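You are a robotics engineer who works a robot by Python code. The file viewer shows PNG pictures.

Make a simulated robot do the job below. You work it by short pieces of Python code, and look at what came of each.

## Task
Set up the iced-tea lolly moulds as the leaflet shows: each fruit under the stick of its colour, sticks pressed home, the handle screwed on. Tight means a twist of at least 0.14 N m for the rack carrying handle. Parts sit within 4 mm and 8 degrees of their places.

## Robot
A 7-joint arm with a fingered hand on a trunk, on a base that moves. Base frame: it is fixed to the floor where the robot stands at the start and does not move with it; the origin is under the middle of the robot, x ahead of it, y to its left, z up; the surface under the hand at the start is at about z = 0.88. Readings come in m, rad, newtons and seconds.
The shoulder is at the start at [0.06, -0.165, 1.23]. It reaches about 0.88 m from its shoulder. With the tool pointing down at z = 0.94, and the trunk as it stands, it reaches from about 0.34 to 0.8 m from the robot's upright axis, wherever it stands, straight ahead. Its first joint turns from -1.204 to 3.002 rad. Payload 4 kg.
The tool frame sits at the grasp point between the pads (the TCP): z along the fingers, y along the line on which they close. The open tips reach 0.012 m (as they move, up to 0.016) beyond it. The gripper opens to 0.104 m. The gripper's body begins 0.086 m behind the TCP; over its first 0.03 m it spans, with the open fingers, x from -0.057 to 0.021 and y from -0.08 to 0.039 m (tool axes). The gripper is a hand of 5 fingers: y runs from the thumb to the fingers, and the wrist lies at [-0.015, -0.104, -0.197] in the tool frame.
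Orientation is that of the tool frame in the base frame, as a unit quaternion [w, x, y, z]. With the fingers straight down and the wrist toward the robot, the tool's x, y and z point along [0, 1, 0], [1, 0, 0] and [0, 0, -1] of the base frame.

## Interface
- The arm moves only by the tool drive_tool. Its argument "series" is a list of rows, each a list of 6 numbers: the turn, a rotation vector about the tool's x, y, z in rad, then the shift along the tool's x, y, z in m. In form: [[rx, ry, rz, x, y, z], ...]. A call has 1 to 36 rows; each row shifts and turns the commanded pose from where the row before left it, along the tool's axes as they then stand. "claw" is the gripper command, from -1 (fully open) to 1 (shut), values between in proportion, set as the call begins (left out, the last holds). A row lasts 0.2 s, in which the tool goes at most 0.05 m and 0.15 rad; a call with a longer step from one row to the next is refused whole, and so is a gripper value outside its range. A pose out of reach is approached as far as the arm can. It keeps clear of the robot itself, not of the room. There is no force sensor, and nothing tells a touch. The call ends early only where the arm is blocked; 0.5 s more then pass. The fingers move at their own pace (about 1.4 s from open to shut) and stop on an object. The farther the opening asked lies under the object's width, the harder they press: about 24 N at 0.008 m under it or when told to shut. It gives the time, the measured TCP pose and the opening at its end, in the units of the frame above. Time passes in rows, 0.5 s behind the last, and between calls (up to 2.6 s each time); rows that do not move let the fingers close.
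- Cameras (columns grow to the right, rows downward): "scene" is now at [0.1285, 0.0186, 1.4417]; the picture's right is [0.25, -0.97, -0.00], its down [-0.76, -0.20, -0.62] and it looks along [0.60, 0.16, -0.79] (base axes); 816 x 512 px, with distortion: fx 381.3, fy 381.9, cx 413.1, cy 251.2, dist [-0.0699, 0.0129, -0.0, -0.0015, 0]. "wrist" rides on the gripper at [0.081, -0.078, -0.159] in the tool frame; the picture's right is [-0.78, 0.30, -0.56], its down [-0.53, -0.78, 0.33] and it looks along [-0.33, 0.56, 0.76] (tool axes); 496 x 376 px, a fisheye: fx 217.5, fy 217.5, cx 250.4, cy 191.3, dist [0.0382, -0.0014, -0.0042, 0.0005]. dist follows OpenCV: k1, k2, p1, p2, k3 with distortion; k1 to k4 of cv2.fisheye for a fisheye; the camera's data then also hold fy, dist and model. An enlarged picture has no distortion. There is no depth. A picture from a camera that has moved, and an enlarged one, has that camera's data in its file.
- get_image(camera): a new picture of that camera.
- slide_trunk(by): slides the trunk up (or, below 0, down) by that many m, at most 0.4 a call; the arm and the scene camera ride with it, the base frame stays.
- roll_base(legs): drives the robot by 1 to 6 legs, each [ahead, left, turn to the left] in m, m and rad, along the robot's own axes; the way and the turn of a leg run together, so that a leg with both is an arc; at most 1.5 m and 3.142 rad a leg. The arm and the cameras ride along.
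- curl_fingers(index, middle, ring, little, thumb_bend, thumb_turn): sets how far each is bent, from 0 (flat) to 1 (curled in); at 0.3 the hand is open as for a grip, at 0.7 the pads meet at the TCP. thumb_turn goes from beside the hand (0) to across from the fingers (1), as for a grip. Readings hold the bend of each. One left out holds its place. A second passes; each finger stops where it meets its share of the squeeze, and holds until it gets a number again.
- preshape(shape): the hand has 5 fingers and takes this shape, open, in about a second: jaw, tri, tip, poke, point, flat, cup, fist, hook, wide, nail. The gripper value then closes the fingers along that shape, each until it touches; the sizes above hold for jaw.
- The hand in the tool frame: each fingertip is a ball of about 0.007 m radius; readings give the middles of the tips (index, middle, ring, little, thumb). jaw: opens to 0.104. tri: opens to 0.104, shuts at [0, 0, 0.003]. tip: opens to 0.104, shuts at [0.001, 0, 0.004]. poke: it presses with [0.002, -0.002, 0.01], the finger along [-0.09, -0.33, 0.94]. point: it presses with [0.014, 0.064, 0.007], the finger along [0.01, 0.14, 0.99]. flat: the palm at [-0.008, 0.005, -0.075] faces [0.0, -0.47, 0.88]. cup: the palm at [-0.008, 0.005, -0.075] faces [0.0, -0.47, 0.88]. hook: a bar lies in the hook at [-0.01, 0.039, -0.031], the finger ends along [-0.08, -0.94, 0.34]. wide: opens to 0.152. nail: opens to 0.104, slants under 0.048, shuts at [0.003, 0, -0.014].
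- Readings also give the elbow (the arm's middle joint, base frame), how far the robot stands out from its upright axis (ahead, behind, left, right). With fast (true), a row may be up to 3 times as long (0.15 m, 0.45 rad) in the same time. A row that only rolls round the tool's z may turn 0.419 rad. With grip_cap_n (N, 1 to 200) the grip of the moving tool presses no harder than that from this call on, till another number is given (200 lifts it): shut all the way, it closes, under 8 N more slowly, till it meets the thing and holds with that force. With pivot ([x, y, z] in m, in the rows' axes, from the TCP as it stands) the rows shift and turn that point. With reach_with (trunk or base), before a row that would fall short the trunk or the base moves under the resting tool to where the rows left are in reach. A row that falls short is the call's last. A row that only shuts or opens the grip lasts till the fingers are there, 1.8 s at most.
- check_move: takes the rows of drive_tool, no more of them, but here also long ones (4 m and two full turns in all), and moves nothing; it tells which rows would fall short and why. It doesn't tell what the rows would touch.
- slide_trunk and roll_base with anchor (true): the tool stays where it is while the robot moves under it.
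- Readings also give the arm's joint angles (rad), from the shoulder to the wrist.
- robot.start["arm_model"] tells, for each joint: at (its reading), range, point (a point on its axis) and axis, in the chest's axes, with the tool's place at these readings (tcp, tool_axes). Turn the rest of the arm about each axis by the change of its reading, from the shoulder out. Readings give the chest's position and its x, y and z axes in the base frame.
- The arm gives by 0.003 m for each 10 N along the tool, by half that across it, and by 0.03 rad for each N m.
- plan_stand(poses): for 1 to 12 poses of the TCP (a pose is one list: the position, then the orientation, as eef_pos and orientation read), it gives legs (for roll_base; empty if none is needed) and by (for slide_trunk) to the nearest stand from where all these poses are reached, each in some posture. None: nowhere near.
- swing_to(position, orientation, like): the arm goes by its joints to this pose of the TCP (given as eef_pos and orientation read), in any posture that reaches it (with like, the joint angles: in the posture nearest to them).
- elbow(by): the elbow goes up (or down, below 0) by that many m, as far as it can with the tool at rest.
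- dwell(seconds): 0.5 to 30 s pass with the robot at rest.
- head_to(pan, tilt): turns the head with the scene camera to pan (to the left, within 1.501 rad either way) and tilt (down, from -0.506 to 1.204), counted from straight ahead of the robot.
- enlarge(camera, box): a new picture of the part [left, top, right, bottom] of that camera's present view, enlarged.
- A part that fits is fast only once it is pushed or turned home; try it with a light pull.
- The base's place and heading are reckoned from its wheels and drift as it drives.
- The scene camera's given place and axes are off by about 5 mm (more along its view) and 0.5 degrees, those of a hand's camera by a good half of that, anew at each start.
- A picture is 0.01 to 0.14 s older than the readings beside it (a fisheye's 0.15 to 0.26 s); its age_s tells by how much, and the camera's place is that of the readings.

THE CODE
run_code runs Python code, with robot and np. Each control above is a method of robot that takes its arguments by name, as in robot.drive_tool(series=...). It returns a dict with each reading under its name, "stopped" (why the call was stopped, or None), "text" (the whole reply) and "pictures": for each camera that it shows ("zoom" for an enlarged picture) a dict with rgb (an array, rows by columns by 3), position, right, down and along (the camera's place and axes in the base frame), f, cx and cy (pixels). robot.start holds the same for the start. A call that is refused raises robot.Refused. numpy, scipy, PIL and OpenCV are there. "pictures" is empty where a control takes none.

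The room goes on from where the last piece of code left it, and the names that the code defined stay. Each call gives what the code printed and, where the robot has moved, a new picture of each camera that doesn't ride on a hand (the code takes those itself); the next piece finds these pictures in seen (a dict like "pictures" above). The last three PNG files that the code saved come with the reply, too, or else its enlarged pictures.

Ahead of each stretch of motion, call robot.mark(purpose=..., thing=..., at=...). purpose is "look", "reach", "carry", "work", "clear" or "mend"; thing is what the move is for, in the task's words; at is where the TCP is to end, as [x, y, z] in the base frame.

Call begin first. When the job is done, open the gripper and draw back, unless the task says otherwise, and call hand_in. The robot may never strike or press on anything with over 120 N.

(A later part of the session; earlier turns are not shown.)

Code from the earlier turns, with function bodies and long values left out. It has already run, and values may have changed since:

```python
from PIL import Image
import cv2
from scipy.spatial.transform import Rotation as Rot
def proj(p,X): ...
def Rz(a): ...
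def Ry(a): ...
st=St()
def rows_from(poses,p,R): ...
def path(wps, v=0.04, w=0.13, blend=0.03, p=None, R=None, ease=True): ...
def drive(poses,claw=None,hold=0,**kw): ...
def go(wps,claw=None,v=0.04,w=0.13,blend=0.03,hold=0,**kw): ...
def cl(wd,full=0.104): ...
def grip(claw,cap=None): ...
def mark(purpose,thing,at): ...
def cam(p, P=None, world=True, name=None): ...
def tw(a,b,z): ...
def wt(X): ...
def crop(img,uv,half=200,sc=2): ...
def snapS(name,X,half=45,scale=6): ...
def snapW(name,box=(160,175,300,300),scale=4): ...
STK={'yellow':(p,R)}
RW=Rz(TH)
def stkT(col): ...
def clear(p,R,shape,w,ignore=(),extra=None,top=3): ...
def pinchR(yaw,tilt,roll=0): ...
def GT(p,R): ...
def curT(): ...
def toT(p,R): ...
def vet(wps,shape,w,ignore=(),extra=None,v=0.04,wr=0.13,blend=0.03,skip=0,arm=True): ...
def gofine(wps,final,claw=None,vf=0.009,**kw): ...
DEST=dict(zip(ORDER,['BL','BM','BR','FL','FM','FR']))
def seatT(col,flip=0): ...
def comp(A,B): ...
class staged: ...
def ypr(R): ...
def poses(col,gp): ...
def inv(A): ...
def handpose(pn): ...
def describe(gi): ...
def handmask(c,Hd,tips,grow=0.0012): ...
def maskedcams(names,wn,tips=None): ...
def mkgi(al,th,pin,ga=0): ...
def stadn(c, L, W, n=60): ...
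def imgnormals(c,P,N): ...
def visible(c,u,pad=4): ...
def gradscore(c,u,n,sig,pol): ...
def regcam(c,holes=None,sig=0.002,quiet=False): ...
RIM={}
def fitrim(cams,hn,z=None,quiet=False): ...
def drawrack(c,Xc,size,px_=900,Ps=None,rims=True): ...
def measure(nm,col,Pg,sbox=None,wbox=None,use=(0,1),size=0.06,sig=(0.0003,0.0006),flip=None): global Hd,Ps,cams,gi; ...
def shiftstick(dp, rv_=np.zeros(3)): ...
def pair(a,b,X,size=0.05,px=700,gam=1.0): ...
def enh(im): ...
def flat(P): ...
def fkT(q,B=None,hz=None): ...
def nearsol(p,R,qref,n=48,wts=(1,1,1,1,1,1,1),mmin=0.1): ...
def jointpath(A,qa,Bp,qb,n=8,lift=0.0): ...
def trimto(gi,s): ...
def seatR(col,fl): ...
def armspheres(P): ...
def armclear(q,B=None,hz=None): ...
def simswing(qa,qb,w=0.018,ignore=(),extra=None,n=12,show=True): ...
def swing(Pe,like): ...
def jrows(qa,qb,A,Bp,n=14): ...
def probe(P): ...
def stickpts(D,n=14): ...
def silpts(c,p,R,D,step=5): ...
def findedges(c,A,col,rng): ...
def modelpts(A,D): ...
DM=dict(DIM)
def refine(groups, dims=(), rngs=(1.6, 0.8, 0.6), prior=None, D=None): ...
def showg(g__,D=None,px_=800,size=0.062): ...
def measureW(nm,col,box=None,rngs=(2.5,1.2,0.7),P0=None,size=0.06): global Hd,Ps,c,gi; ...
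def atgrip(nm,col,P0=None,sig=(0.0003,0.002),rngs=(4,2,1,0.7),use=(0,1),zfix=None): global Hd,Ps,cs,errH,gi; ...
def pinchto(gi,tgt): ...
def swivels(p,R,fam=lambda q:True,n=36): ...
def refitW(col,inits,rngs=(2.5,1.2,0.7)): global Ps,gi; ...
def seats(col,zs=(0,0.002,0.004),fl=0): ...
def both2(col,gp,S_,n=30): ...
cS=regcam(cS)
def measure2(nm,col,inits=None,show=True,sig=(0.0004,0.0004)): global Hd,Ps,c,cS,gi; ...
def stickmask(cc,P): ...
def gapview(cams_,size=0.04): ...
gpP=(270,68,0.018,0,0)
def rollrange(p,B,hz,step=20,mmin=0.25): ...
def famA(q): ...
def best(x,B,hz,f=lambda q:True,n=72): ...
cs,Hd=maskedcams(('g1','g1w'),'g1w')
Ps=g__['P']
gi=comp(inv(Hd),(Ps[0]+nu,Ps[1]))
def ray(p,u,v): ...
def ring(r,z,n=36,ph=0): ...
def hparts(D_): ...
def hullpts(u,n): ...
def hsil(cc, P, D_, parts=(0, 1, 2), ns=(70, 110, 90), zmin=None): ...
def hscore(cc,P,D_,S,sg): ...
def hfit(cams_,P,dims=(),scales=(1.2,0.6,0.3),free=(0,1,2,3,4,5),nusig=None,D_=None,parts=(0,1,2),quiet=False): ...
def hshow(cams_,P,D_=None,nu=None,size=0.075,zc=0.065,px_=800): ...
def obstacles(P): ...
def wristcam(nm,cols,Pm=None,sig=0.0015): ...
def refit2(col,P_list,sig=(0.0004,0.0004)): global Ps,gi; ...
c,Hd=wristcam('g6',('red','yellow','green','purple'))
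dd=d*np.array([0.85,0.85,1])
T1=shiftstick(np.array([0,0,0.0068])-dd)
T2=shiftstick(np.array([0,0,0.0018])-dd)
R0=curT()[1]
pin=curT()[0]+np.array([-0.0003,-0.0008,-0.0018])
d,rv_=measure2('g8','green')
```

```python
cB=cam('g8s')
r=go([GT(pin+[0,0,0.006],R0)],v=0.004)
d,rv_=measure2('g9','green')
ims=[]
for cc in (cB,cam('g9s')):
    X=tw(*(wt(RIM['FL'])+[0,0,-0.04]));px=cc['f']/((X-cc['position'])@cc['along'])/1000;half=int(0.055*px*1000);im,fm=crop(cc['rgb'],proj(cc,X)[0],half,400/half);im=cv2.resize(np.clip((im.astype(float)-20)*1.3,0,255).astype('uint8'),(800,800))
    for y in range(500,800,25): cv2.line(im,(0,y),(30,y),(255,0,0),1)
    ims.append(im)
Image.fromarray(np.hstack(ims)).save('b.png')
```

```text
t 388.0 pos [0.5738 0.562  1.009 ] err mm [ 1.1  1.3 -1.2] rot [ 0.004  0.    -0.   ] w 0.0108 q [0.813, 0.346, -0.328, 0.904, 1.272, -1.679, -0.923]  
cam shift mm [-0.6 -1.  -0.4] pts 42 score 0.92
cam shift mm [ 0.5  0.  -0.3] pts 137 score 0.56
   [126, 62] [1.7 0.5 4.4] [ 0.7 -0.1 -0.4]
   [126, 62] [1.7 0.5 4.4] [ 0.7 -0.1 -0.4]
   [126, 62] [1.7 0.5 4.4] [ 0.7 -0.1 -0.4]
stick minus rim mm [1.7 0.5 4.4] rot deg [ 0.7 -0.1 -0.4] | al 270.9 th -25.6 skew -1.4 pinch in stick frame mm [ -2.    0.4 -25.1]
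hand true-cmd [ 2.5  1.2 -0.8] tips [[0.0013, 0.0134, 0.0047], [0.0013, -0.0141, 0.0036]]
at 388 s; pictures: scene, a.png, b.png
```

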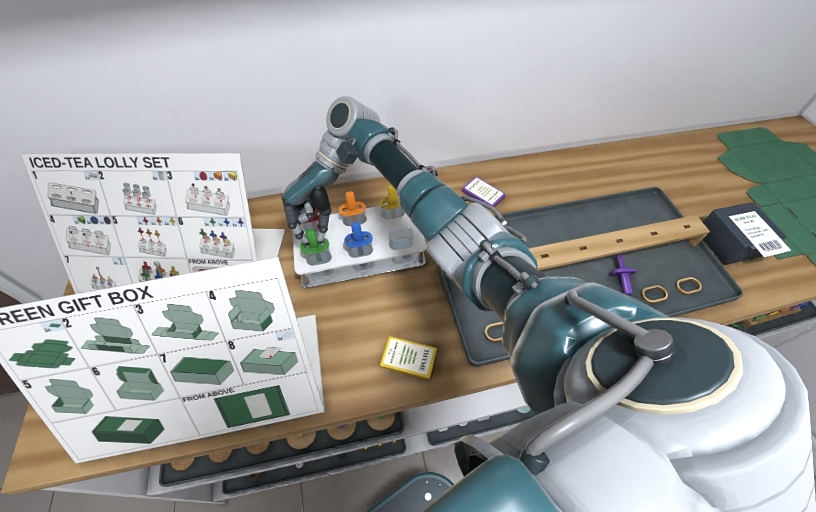

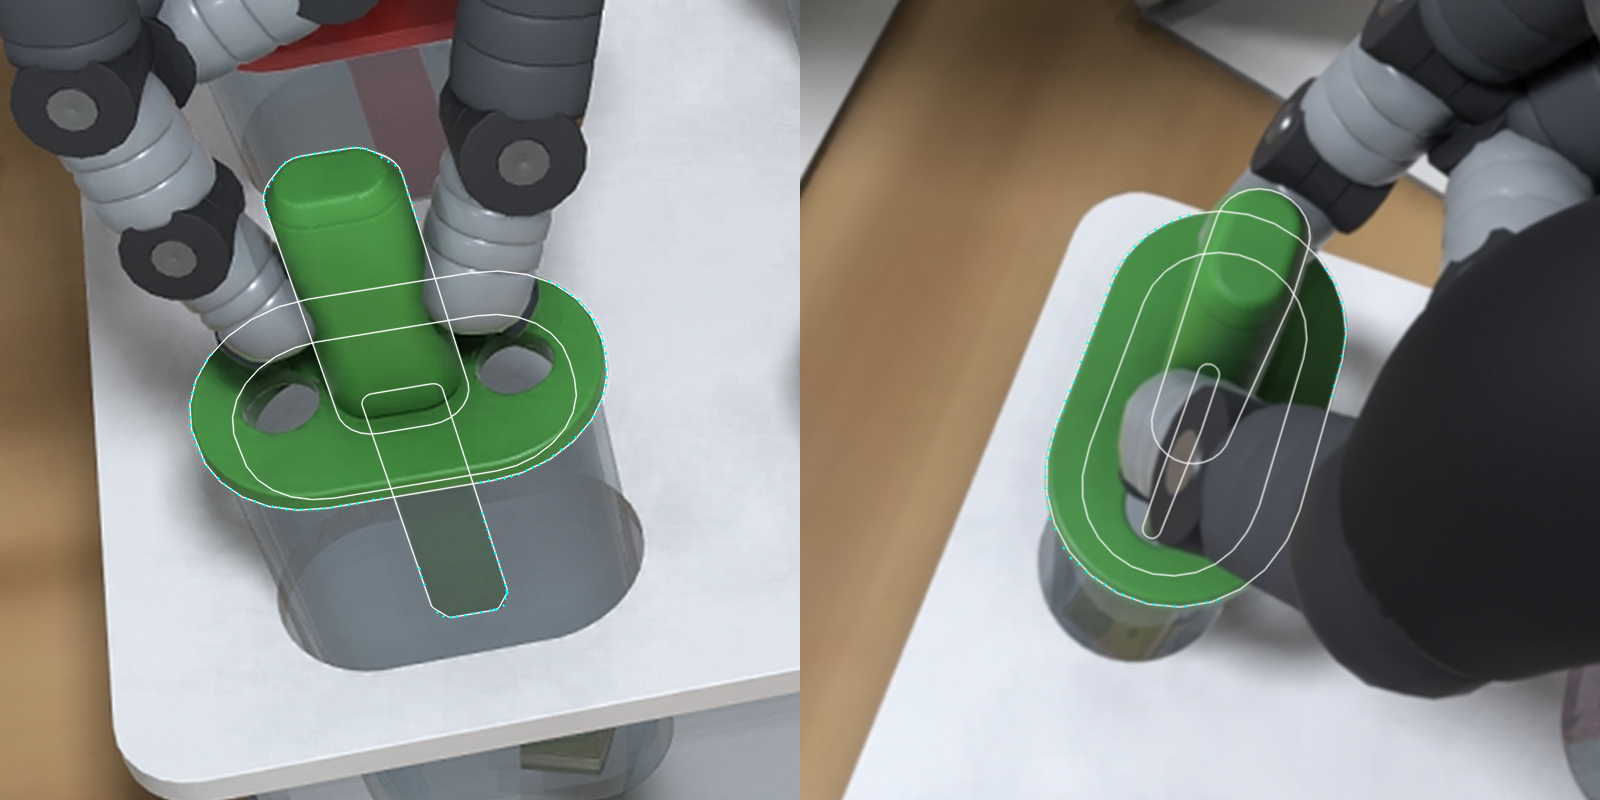

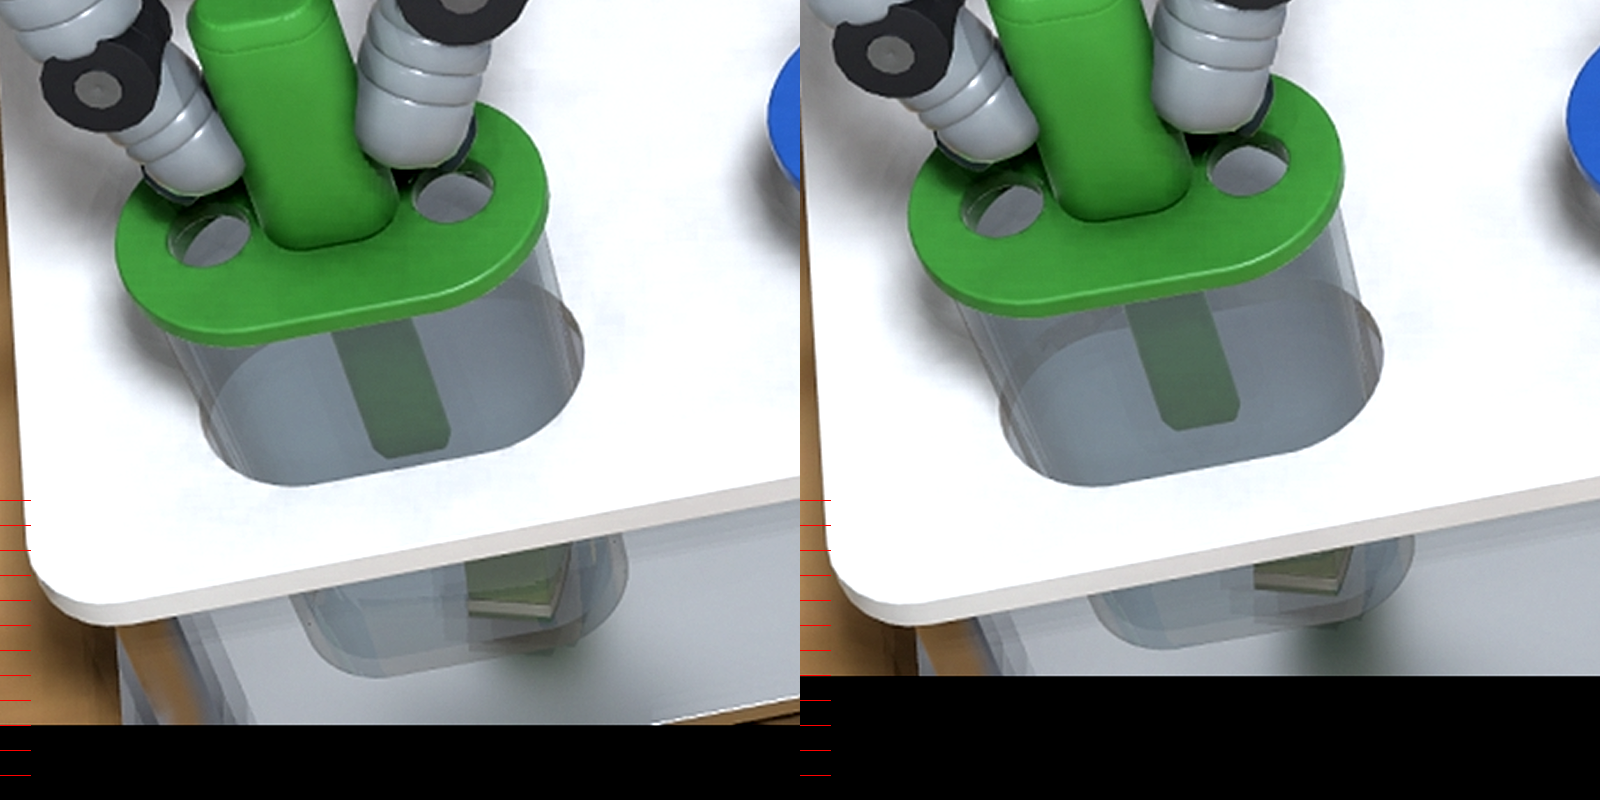

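```python
r=go([GT(pin+[-0.0007,-0.0005,-0.0012],R0)],v=0.003)
mark('clear','green stick',GT(pin+[0,0,0.07],R0)[0])
r=grip(cl(0.034),cap=12)
d,rv_=measure2('g10','green');STK['green']=Ps
print(clear(*curT(),'tip',0.034))
```

```text
t 389.2 pos [0.573  0.5612 1.0043] err mm [0.9 1.1 1.3] rot [ 0.004  0.    -0.   ] w 0.0108 q [0.808, 0.346, -0.328, 0.894, 1.271, -1.672, -0.935]  
t 390.9 pos [0.5731 0.5609 1.0016] err mm [ 1.   0.8 -1.4] rot [ 0.004  0.    -0.   ] w 0.0333 q [0.805, 0.344, -0.33, 0.895, 1.271, -1.67, -0.935]  
bend [0.56, 0.93, 0.96, 0.97, 0.58, 1.0] tips [[0.0015, 0.0247, 0.004], [-0.0083, -0.0039, -0.0475], [-0.0249, -0.0063, -0.0569], [-0.0372, -0.0073, -0.0632], [0.0002, -0.0251, 0.0033]]
cam shift mm [ 0.6 -0.3 -0. ] pts 29 score 0.85
cam shift mm [0.4 0.1 0.1] pts 137 score 0.58
   [119, 66] [0.4 0.3 0.1] [ 0.   0.1 -0.4]
   [118, 66] [0.4 0.3 0.1] [ 0.   0.1 -0.4]
   [121, 65] [0.4 0.3 0.1] [ 0.   0.1 -0.4]
stick minus rim mm [0.4 0.3 0.1] rot deg [ 0.   0.1 -0.4] | al 270.9 th -25.4 skew -2.0 pinch in stick frame mm [ -3.1  -0.4 -22.5]
hand true-cmd [ 1.4  0.4 -0.3] tips [[0.0015, 0.0247, 0.004], [0.0002, -0.0251, 0.0033]]
[(5.0, 'green stick', 'index'), (8.8, 'red stick', 'little'), (13.9, 'mould FL', 'thumb')]
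at 391 s; pictures: scene, a.png
```

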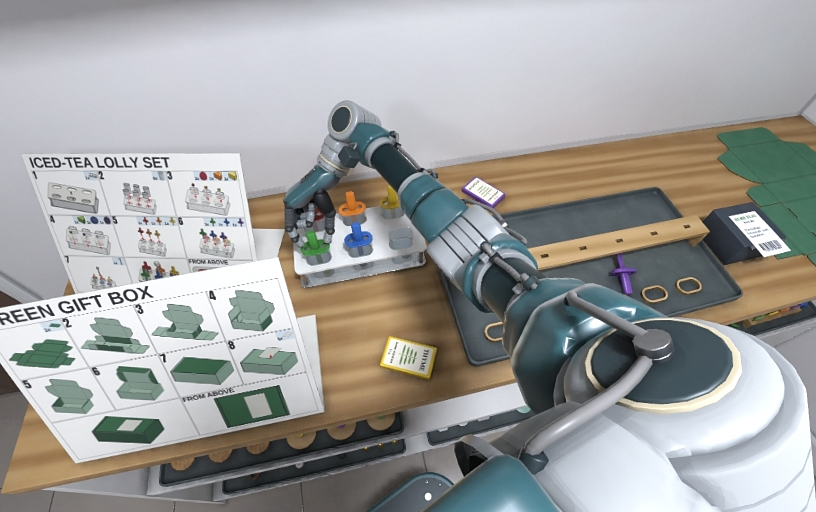

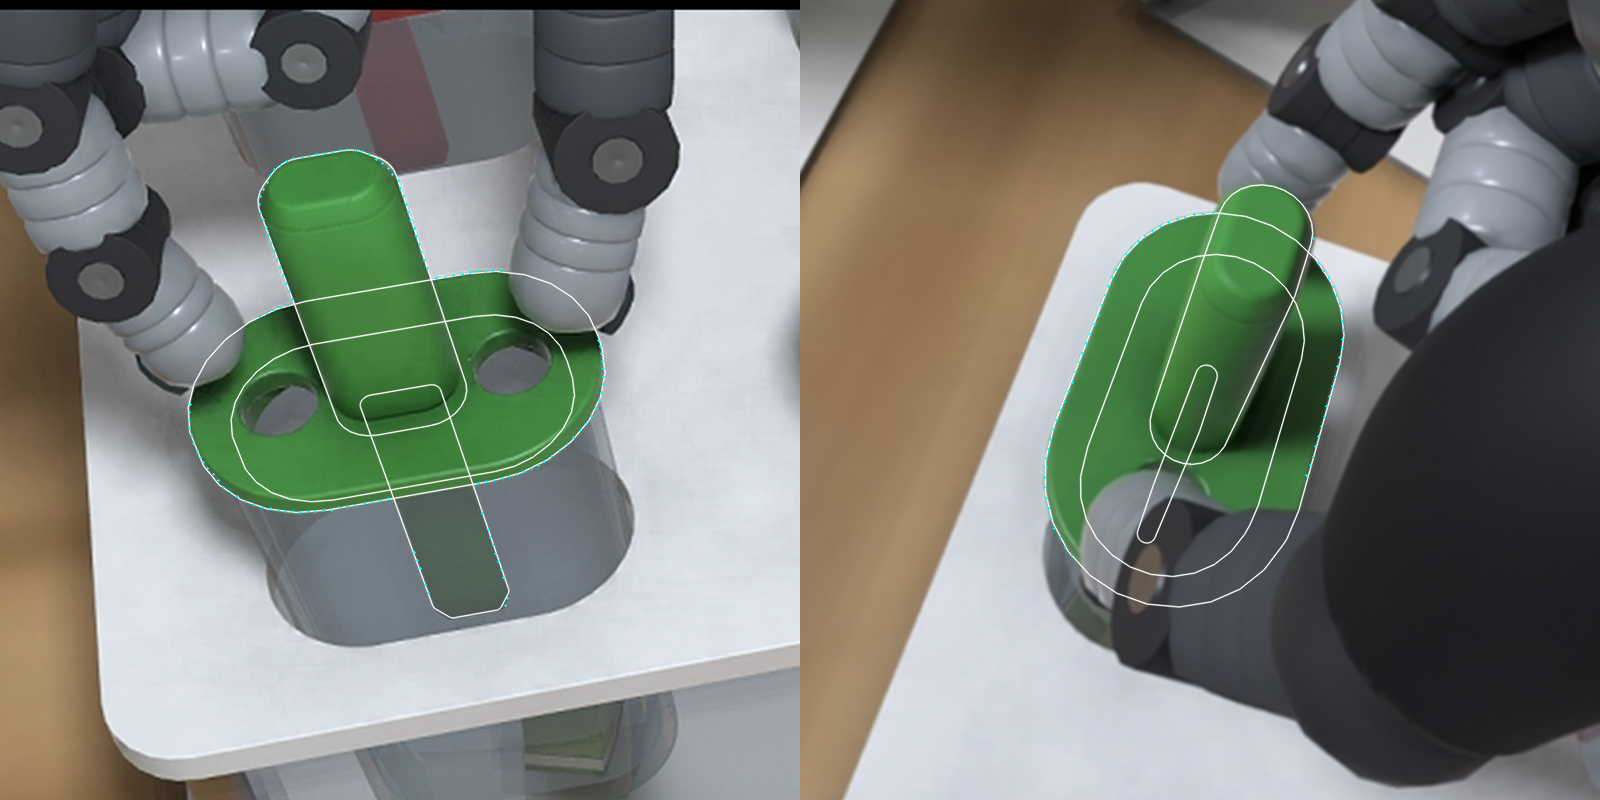

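```python
snapS('p0',STK['purple'][0],half=30);cc=cam('p0')
g1,_,info=refine([dict(cams=[cc],col='purple',P=STK['purple'],sig=[1e-5])],rngs=(3,1.5,0.7),prior=lambda p,R,nu:np.array([(p[2]-0.9029)/0.0003]));print(info,wt(g1[0]['P'][0]),(RW.T@g1[0]['P'][1]).round(3),stkT('purple')[0])
Image.fromarray(showg(g1[0],size=0.11,px_=1000)).save('a.png')
pk,pl=poses('purple',gpP);print(pk[0],ypr(pk[1]),clear(*pk,'tip',0.034,top=5))
for s_ in swivels(pk[0]+[0,0,0.02],pk[1],famA,36): print(s_)
print()
for s_ in swivels(*pl,lambda q:q[5]<0,18): print(s_)
```

```text
[(189, 0.08)] [ 0.4828 -0.1283  0.903 ] [[-0.186  0.241  0.952]
 [-0.982 -0.062 -0.176]
 [ 0.017 -0.968  0.249]] [ 0.4837 -0.129   0.9029]
[ 0.4647 -0.1261  0.9005] (-100, 37, 0) [(3.9, 'floor', 'thumb'), (6.2, 'purple stick', 'index'), (6.9, 'rings', 'ring'), (25.2, 'rim', 'little'), (45.7, 'stand', 'thumb')]
([0.32, -0.04, 1.64, 1.73, -0.07, -0.81, 0.58], [0.26, 0.31, 1.06], (102, 'floor'))
([-1.13, 1.0, 0.37, 1.73, -0.02, -1.0, 2.99], [0.12, -0.05, 1.29], (156, 'rim'))
([-1.04, 0.88, 0.42, 1.73, -0.04, -1.0, 2.82], [0.1, -0.04, 1.26], (153, 'rim'))
([-0.96, 0.77, 0.48, 1.73, -0.06, -0.99, 2.66], [0.08, -0.02, 1.23], (149, 'rim'))
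([-0.88, 0.66, 0.54, 1.73, -0.08, -0.98, 2.5], [0.06, 0.01, 1.2], (145, 'rim'))
([-0.79, 0.55, 0.61, 1.73, -0.09, -0.97, 2.33], [0.05, 0.03, 1.17], (141, 'rim'))
([-0.7, 0.44, 0.69, 1.73, -0.11, -0.95, 2.17], [0.05, 0.06, 1.14], (137, 'rim'))
([-0.61, 0.35, 0.77, 1.73, -0.12, -0.94, 2.0], [0.05, 0.09, 1.11], (133, 'rim'))
([-0.51, 0.26, 0.86, 1.73, -0.13, -0.92, 1.83], [0.06, 0.13, 1.09], (130, 'rim'))
([-0.41, 0.18, 0.95, 1.73, -0.13, -0.9, 1.66], [0.08, 0.16, 1.07], (116, 'floor'))
([-0.3, 0.11, 1.05, 1.73, -0.13, -0.89, 1.49], [0.1, 0.19, 1.05], (101, 'floor'))
([-0.18, 0.05, 1.16, 1.73, -0.13, -0.87, 1.31], [0.12, 0.22, 1.04], (91, 'floor'))
([-0.06, 0.01, 1.28, 1.73, -0.12, -0.85, 1.13], [0.16, 0.25, 1.04], (86, 'floor'))
([0.07, -0.02, 1.39, 1.73, -0.11, -0.84, 0.95], [0.19, 0.27, 1.04], (86, 'floor'))
([0.19, -0.04, 1.52, 1.73, -0.09, -0.82, 0.77], [0.23, 0.29, 1.05], (91, 'floor'))

([1.27, -0.34, 2.24, 1.88, 0.01, -1.84, 2.62], [0.41, 0.48, 1.27], (90, 'leaflet2'))
([1.46, -0.14, 2.51, 1.88, -0.26, -1.81, 2.32], [0.46, 0.43, 1.33], (132, 'leaflet2'))
([1.46, 1.15, -2.5, 1.88, -1.1, -0.84, 1.25], [0.41, 0.04, 1.35], (141, 'stand'))
([0.74, 1.29, -1.61, 1.88, -1.15, -0.58, 1.06], [0.35, 0.0, 1.29], (136, 'stand'))
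([-0.01, 1.16, -0.68, 1.88, -1.08, -0.31, 0.76], [0.28, -0.01, 1.23], (132, 'stand'))
([-0.25, 0.92, -0.25, 1.88, -0.11, -0.12, -0.42], [0.23, 0.01, 1.17], (128, 'stand'))
([-0.3, 0.65, 0.0, 1.88, 1.05, -0.29, -1.79], [0.18, 0.06, 1.11], (126, 'stand'))
([-0.27, 0.37, 0.2, 1.88, 1.15, -0.55, -2.11], [0.15, 0.13, 1.07], (116, 'floor'))
([-0.18, 0.11, 0.4, 1.88, 1.11, -0.81, -2.31], [0.14, 0.22, 1.04], (90, 'floor'))
([-0.05, -0.13, 0.62, 1.88, 1.02, -1.07, -2.48], [0.15, 0.31, 1.04], (86, 'floor'))
([0.14, -0.33, 0.88, 1.88, 0.89, -1.3, -2.66], [0.18, 0.39, 1.06], (103, 'floor'))
at 391 s; pictures: a.png
```

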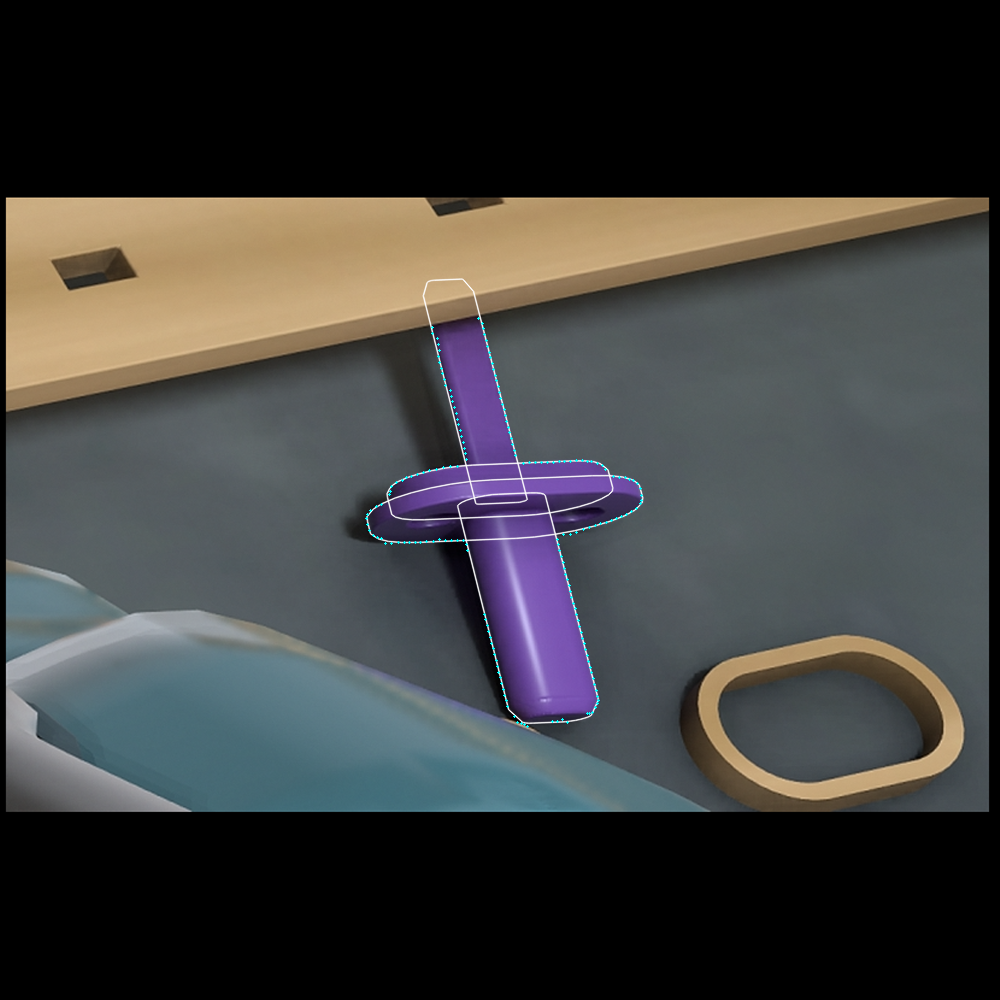

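```python
p0,R0=curT();rd=np.radians
W1=[GT(p0+[0.003,-0.001,0.055],R0),GT([0.635,0.42,1.10],pinchR(rd(62),rd(18))),GT([0.61,0.19,1.10],pinchR(rd(0),rd(14))),GT([0.53,-0.03,1.05],pinchR(rd(-58),rd(25))),GT(pk[0]+[-0.003,0,0.075],pk[1])]
W2=[GT(pk[0]+[0,0,0.028],pk[1])]
vet(W1+W2,'tip',0.035,ignore=('purple stick',),wr=0.14)
print(probe(path(W1+W2,w=0.14)))
```

```text
28 rows; least clearances [((5.0, 'green stick', 'index'), 0), ((21.6, 'green stick', 'index'), 1), ((31.9, 'floor', 'thumb'), 27)]
every row is in reach

[(28, 'every row is in reach'), (28, 'every row is in reach')]
at 391 s; pictures: scene
```

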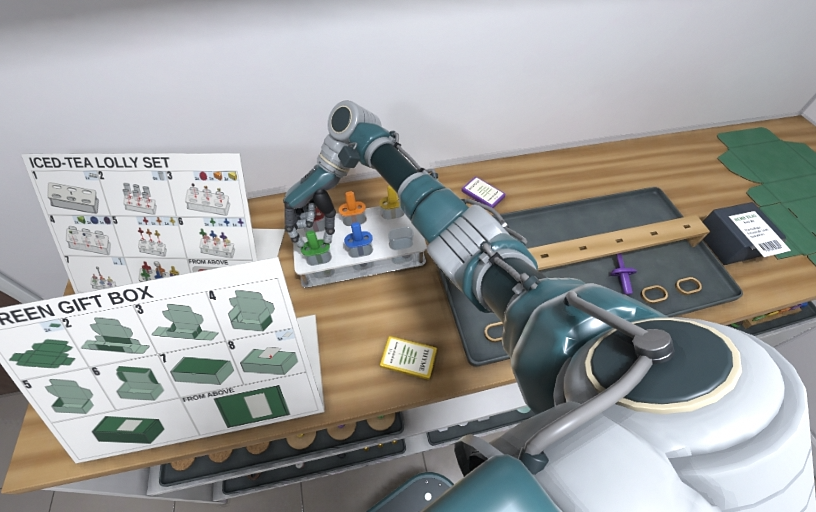

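```python
W1[0]=GT(p0+[0.003,0.002,0.058],R0)
mark('reach','purple stick',GT(*pk)[0])
r=gofine(W1,W2,claw=cl(0.035),vf=0.014,w=0.14)
print(armclear(np.array(r['joint angles'])))
atgrip('p1','purple')
```

```text
t 398.4 pos [ 0.4709 -0.0741  0.9284] err mm [-0.3  0.  -0.1] rot [-0.002 -0.     0.001] w 0.0336 q [-0.068, 0.007, 1.271, 1.765, -0.119, -0.876, 1.14]  
(84, 'floor')
[(26, 0.2), (150, 0.02)] [ 0.4807 -0.1258  0.9067] al 265.0 th 66.5 skew 0.3 pinch in stick frame mm [ -0.7 -20.7  -9.6] tips in stick frame [[25.2, -22.9, -8.2], [-24.4, -18.7, -9.9]] nu [-0.2 -0.   0.9] true-cmd [-0.9  0.9 -1.5] elbow [0.15 0.25 1.04]
at 398 s; pictures: scene, c.png
```

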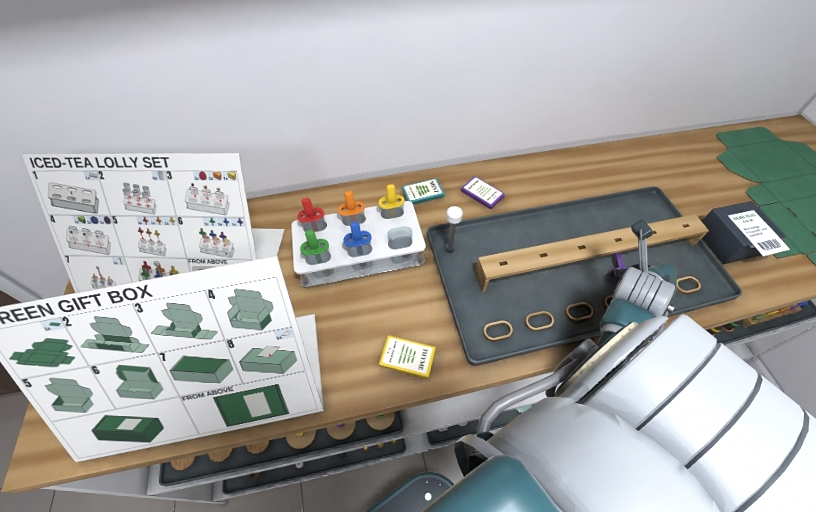

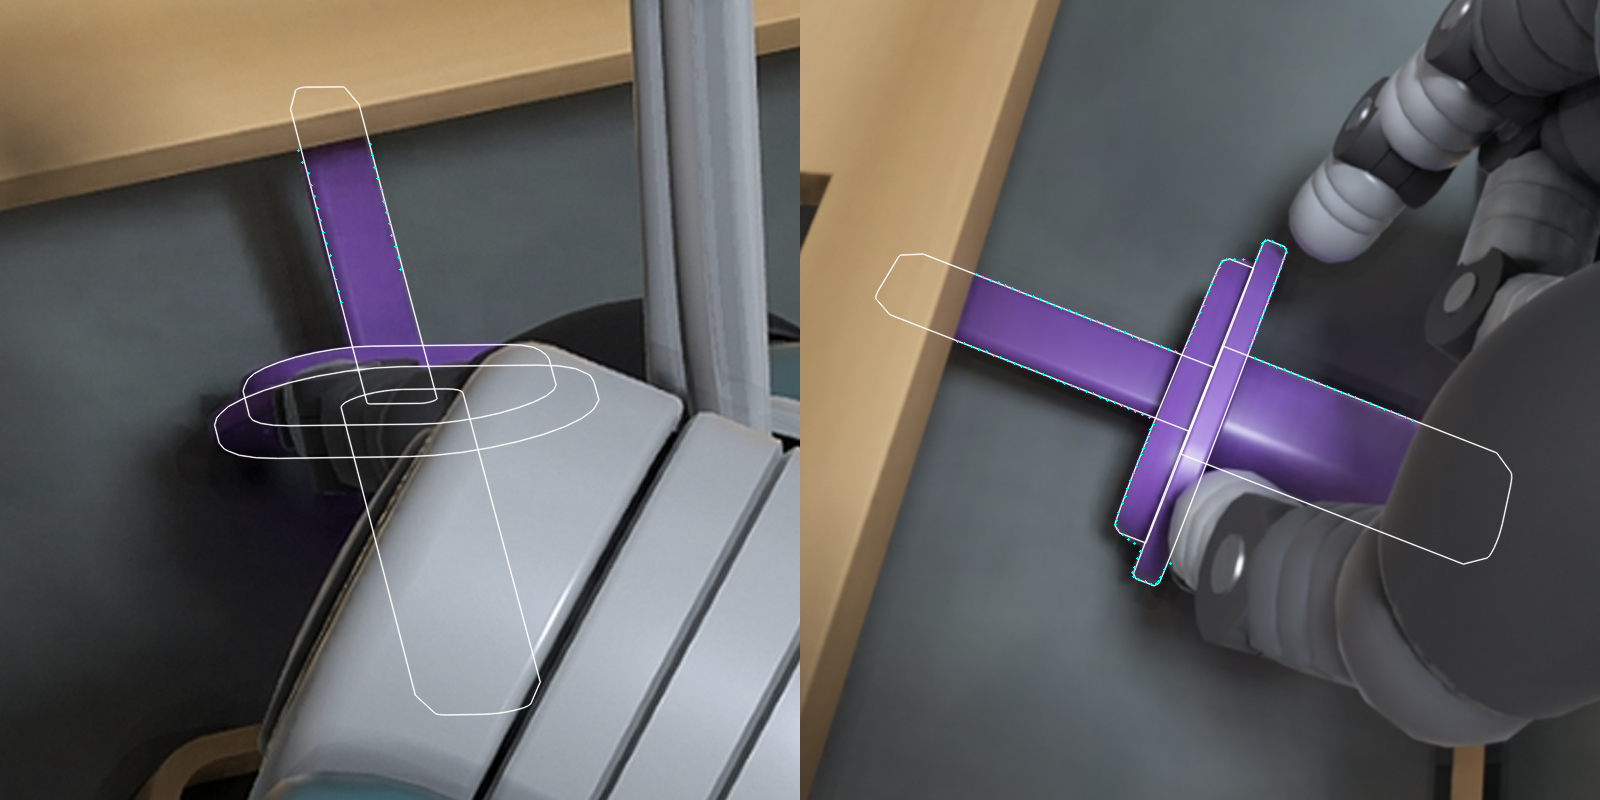

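```python
def lying(p,R,nu): return np.array([(p[2]-0.9031)/0.0003,R[2,0]/0.004,(R[2,2]-0.25)/0.01])
def atpurple(nm):
    global cs,Hd,gi,Ps,errH
    snapW(nm+'w',(140,140,330,320),4);(cw_,),Hd=maskedcams((nm+'w',),nm+'w');cs=[cam('p0'),cw_]
    g1,_,info=refine([dict(cams=cs,col='purple',P=STK['purple'],sig=[0.0004,0.0015])],rngs=(3,1.5,0.7),prior=lying);g__=g1[0];Ps=g__['P'];nu=g__['nu'][-1];gi=comp(inv(Hd),(Ps[0]+nu,Ps[1]))
    tips=np.array(st.r['fingertips'])[[0,4]];T_=(tips-gi[0])@gi[1];errH=wt(Hd[0]-nu)-curT()[0]
    print(info,wt(Ps[0]),describe(gi),'tips in stick frame',(T_*1000).round(1).tolist(),'nu',(g__['nu']*1000).round(1).tolist(),'true-cmd',(errH*1000).round(1));Image.fromarray(showg(g__)).save('c.png')
atpurple('p1')
```

```text
[(187, 0.08), (149, 0.03)] [ 0.4824 -0.1277  0.9034] al 270.0 th 67.0 skew 0.3 pinch in stick frame mm [  0.3 -23.1  -9.6] tips in stick frame [[26.3, -23.2, -8.1], [-23.5, -23.3, -9.8]] nu [[0.1, -0.1, 0.3], [-1.5, 0.8, 1.9]] true-cmd [ 0.2 -0.1 -2.5]
at 398 s; pictures: c.png
```

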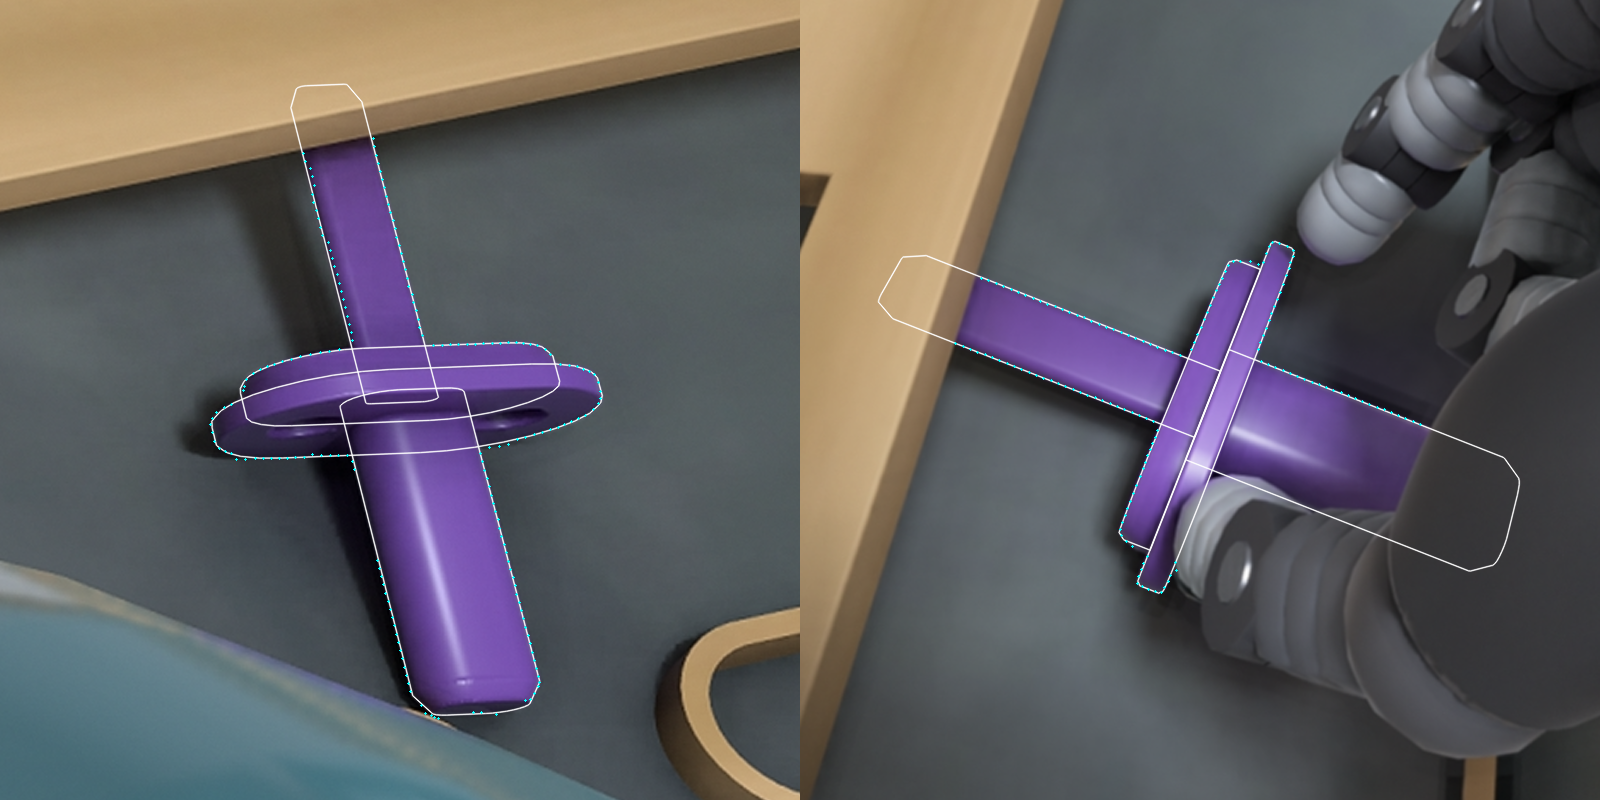

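```python
STK['purple']=Ps
tgt=pinchto(gi,(0,0.0004,-0.018));p0,R0=curT();print((tgt-p0)*1000,clear(tgt+errH,R0,'tip',0.035,top=4))
r=go([GT(np.r_[tgt[:2],p0[2]-0.01],R0),GT(tgt,R0)],v=0.01,blend=0.005)
atpurple('p2')
```

```text
[ -2.2096   0.7455 -24.912 ] [(4.5, 'floor', 'thumb'), (6.6, 'purple stick', 'index'), (7.6, 'rings', 'ring'), (24.1, 'rim', 'little')]
t 399.5 pos [ 0.4696 -0.0711  0.9015] err mm [ 0.6  2.5 -2.1] rot [-0.002 -0.     0.001] w 0.0336 q [-0.066, -0.007, 1.274, 1.698, -0.127, -0.799, 1.147]  
[(190, 0.09), (195, 0.06)] [ 0.4823 -0.1275  0.9033] al 270.0 th 67.2 skew 0.3 pinch in stick frame mm [ -0.1  -2.1 -16.2] tips in stick frame [[25.9, -2.1, -14.8], [-23.9, -2.3, -16.5]] nu [[0.1, -0.1, 0.5], [-1.6, 1.8, -1.1]] true-cmd [1.3 0.  0.3]
at 400 s; pictures: scene, c.png
```

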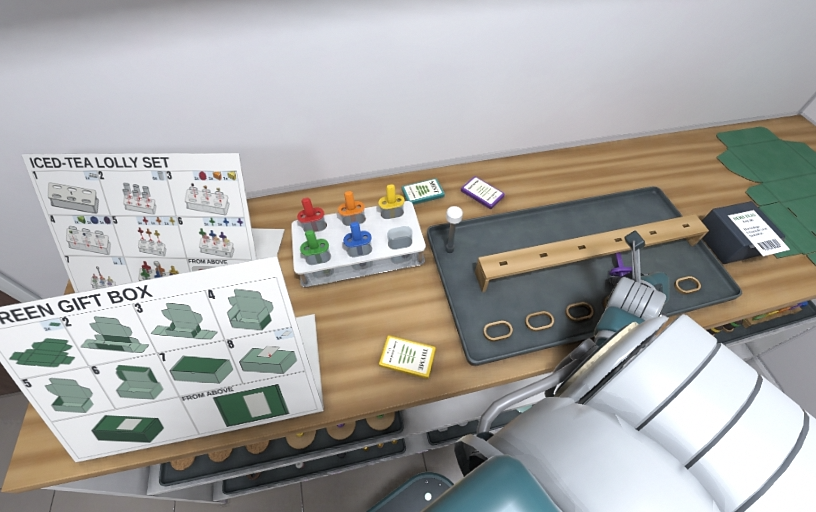

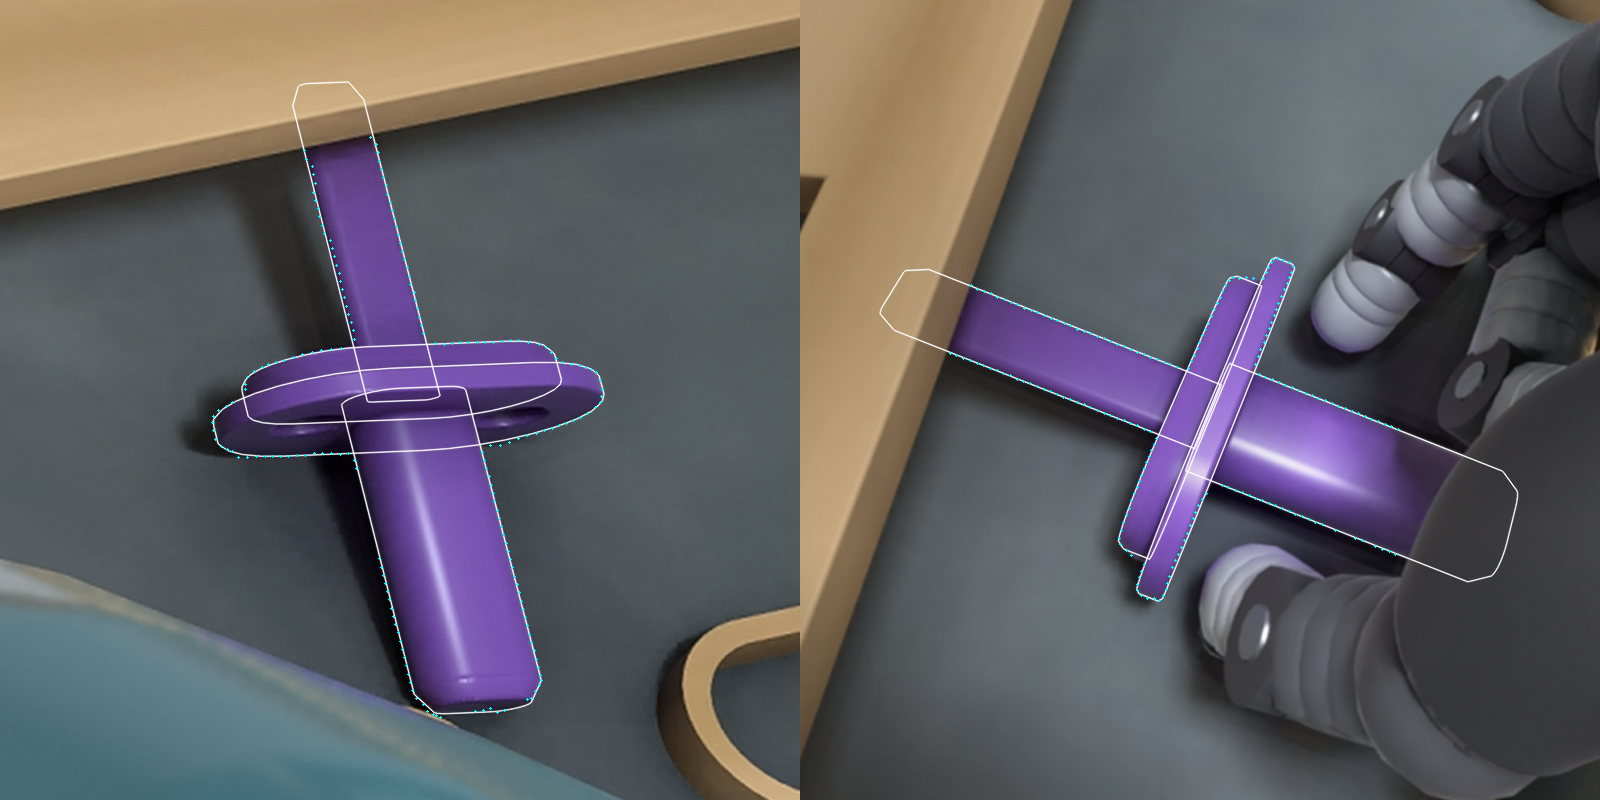

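```python
tgt=pinchto(gi,(0,-0.0004,-0.0178));p0,R0=curT();print((tgt-p0)*1000)
r=go([GT(tgt,R0)],v=0.002)
atpurple('p3')
```

```text
[-1.1238  0.0718 -2.0648]
t 400.3 pos [ 0.469  -0.0742  0.9017] err mm [ 1.2 -0.5  0.2] rot [-0.002 -0.     0.001] w 0.0336 q [-0.068, -0.003, 1.276, 1.691, -0.124, -0.794, 1.145]  
[(190, 0.09), (205, 0.06)] [ 0.4824 -0.1276  0.9033] al 270.0 th 67.2 skew 0.3 pinch in stick frame mm [  0.8   0.2 -18. ] tips in stick frame [[26.8, 0.1, -16.5], [-23.0, 0.0, -18.2]] nu [[0.1, -0.1, 0.4], [-1.2, 0.9, -0.7]] true-cmd [ 1.2 -0.9 -0.3]
at 400 s; pictures: scene, c.png
```

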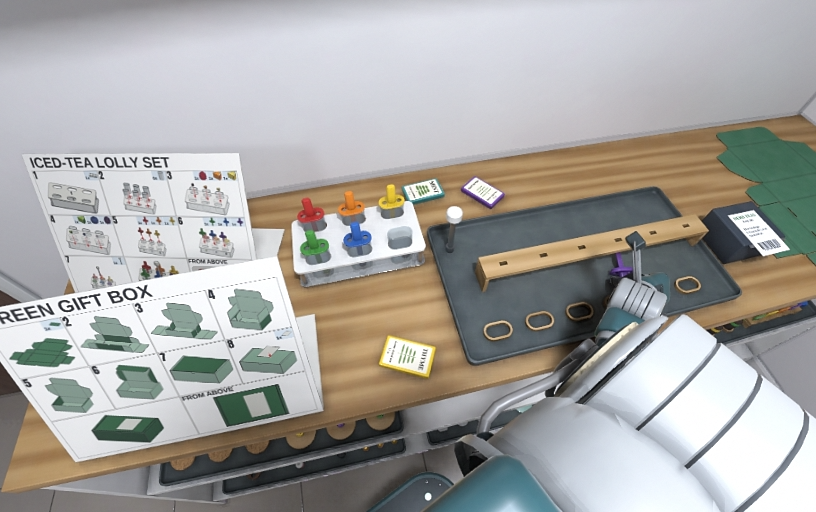

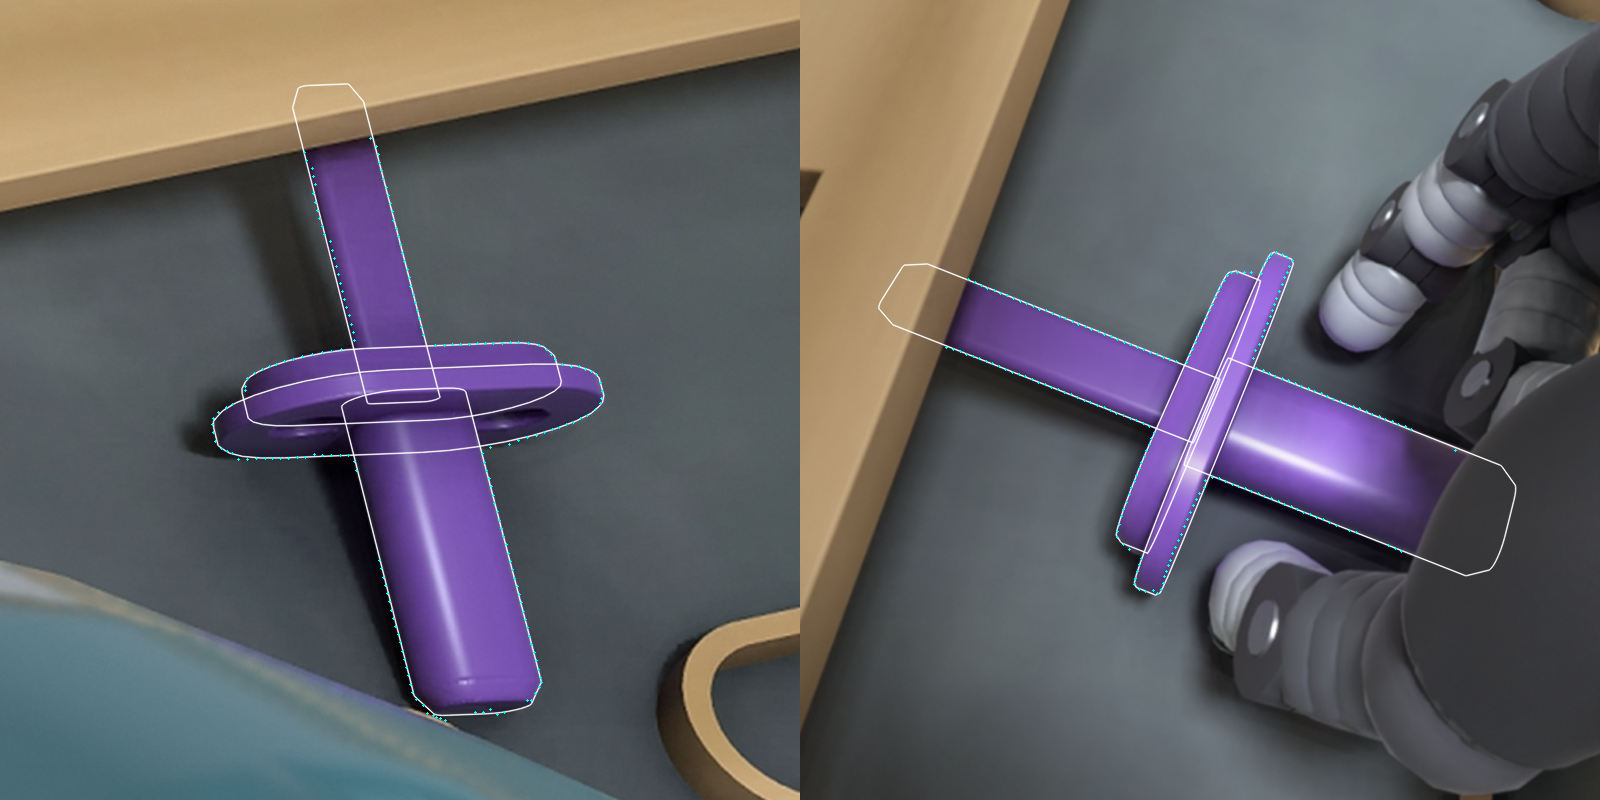

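```python
r=grip(1,cap=12)
def heldfine(gi):
    S=[(x,0,z,0.0016) for z in np.linspace(0.008,0.051,10) for x in (-0.004,0.004)]+[(*q[:2],z,0.002) for q in stadn(np.zeros(3),0.052,0.030,20)[0]@RW@Rz(np.pi/2) for z in (-0.002,)]+[(x,0,z,0.0055) for z in (-0.012,-0.03,-0.044) for x in (-0.0035,0.0035)]
    S=np.array(S);return np.c_[S[:,:3]@gi[1].T+gi[0],S[:,3]]
ex=heldfine(gi);print(np.ptp(((ex[:,:3]-gi[0])@gi[1])[20:40],axis=0))
STK.pop('purple');p0,R0=curT()
W0=[GT(p0+[-0.002,0,0.009],R0@Ry(-0.08)),GT(p0+[-0.028,0.005,0.022],R0@Ry(-0.25)),GT(p0+[-0.034,0.008,0.07],R0@Ry(-0.4))]
P=path(W0,0.008,0.06,0.006)
for p_,R_ in P: print(toT(p_,R_)[0],clear(*toT(p_,R_),'tip',0.014,extra=ex,top=3))
```

```text
t 401.8 pos [ 0.469  -0.074   0.9015] err mm [ 1.2 -0.3 -0. ] rot [-0.002 -0.     0.001] w 0.0101 q [-0.068, -0.005, 1.276, 1.691, -0.124, -0.794, 1.145]  
bend [0.64, 0.96, 0.98, 0.99, 0.65, 1.0] tips [[0.0001, 0.0123, 0.0041], [-0.008, -0.0034, -0.0518], [-0.0254, -0.0061, -0.0603], [-0.0366, -0.0086, -0.0662], [-0.0001, -0.0145, 0.003]]
[0.0515 0.03   0.    ]
[ 0.4606 -0.1253  0.905 ] [(1.1, 'rings', 'held'), (2.7, 'floor', 'held'), (14.6, 'stand', 'held')]
[ 0.4578 -0.1249  0.9104] [(2.9, 'rings', 'held'), (7.0, 'floor', 'held'), (12.9, 'stand', 'held')]
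[ 0.4522 -0.1239  0.9141] [(6.6, 'rings', 'held'), (9.9, 'floor', 'held'), (12.1, 'stand', 'held')]
[ 0.4457 -0.1226  0.9174] [(10.9, 'rings', 'held'), (11.9, 'stand', 'held'), (12.3, 'floor', 'held')]
[ 0.4392 -0.1214  0.9207] [(11.8, 'stand', 'held'), (14.8, 'floor', 'held'), (15.1, 'rings', 'thumb')]
[ 0.4343 -0.1203  0.9251] [(12.1, 'stand', 'held'), (18.2, 'rings', 'held'), (18.5, 'floor', 'held')]
[ 0.4324 -0.1198  0.9317] [(9.7, 'stand', 'held'), (20.7, 'rings', 'held'), (24.7, 'floor', 'held')]
[ 0.4315 -0.1193  0.939 ] [(8.6, 'stand', 'held'), (25.6, 'rings', 'held'), (31.6, 'floor', 'held')]
[ 0.4306 -0.1188  0.9463] [(9.6, 'stand', 'held'), (31.3, 'rings', 'held'), (38.5, 'floor', 'held')]
[ 0.4296 -0.1184  0.9536] [(10.7, 'stand', 'held'), (37.5, 'rings', 'held'), (45.5, 'floor', 'held')]
[ 0.4287 -0.1179  0.9609] [(13.0, 'stand', 'held'), (44.0, 'rings', 'held'), (52.4, 'floor', 'held')]
[ 0.4278 -0.1175  0.9683] [(17.0, 'stand', 'held'), (50.6, 'rings', 'held'), (59.4, 'floor', 'held')]
[ 0.4274 -0.1173  0.9715] [(19.0, 'stand', 'held'), (53.6, 'rings', 'held'), (62.5, 'floor', 'held')]
at 402 s; pictures: scene
```

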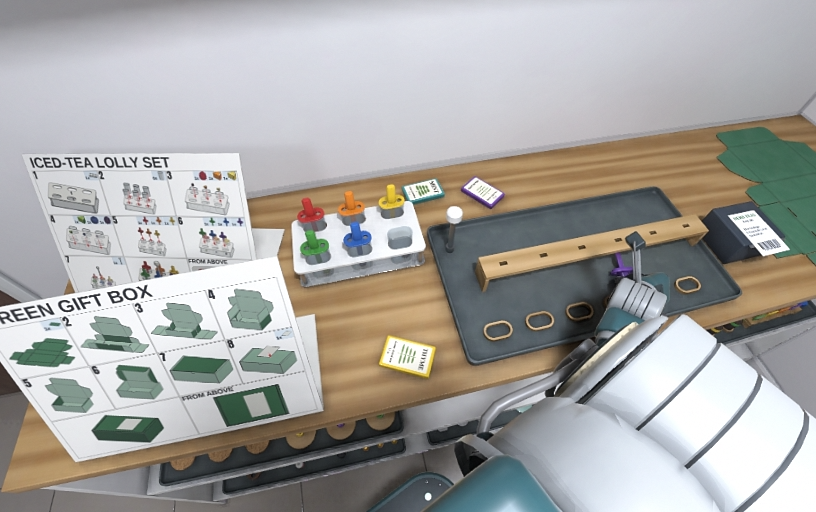

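```python
W0=[GT(p0+[0.001,0,0.014],R0@Ry(-0.11)),GT(p0+[-0.030,0.005,0.024],R0@Ry(-0.27)),GT(p0+[-0.034,0.01,0.075],R0@Ry(-0.45))]
P=path(W0,0.011,0.07,0.005)
print([clear(*toT(p_,R_),'tip',0.014,extra=ex,top=1)[0][:2] for p_,R_ in P]);print(robot.check_move(series=rows_from(P,st.p,st.R))['text'].split('\n')[0])
mark('carry','purple stick',GT(*pl)[0])
r=drive(P)
snapW('p4w',(140,140,330,320),4);Hd=handpose('p4w');gi0=gi
atgrip('p4','purple',P0=comp(Hd,gi0))
```

```text
[(2.0, 'rings'), (7.6, 'rings'), (9.9, 'stand'), (10.3, 'stand'), (12.1, 'stand'), (11.7, 'stand'), (10.1, 'stand'), (11.2, 'stand'), (13.1, 'stand'), (17.9, 'stand'), (20.6, 'stand')]
every row is in reach
t 404.5 pos [ 0.4325 -0.0668  0.9781] err mm [-0.4  0.7  1.6] rot [ 0.    -0.003 -0.005] w 0.0101 q [-0.047, 0.159, 1.187, 1.906, -0.312, -1.496, 0.97]  
[(207, 0.07)] [ 0.4461 -0.1183  0.9696] al 272.7 th 67.3 skew -2.8 pinch in stick frame mm [ -1.7  -1.5 -18.7] tips in stick frame [[11.8, -0.2, -19.3], [-14.9, -2.4, -18.6]] nu [-0. -0. -0.] true-cmd [-0.2  0.   1.3] elbow [0.18 0.21 1.05]
at 404 s; pictures: scene, c.png
```

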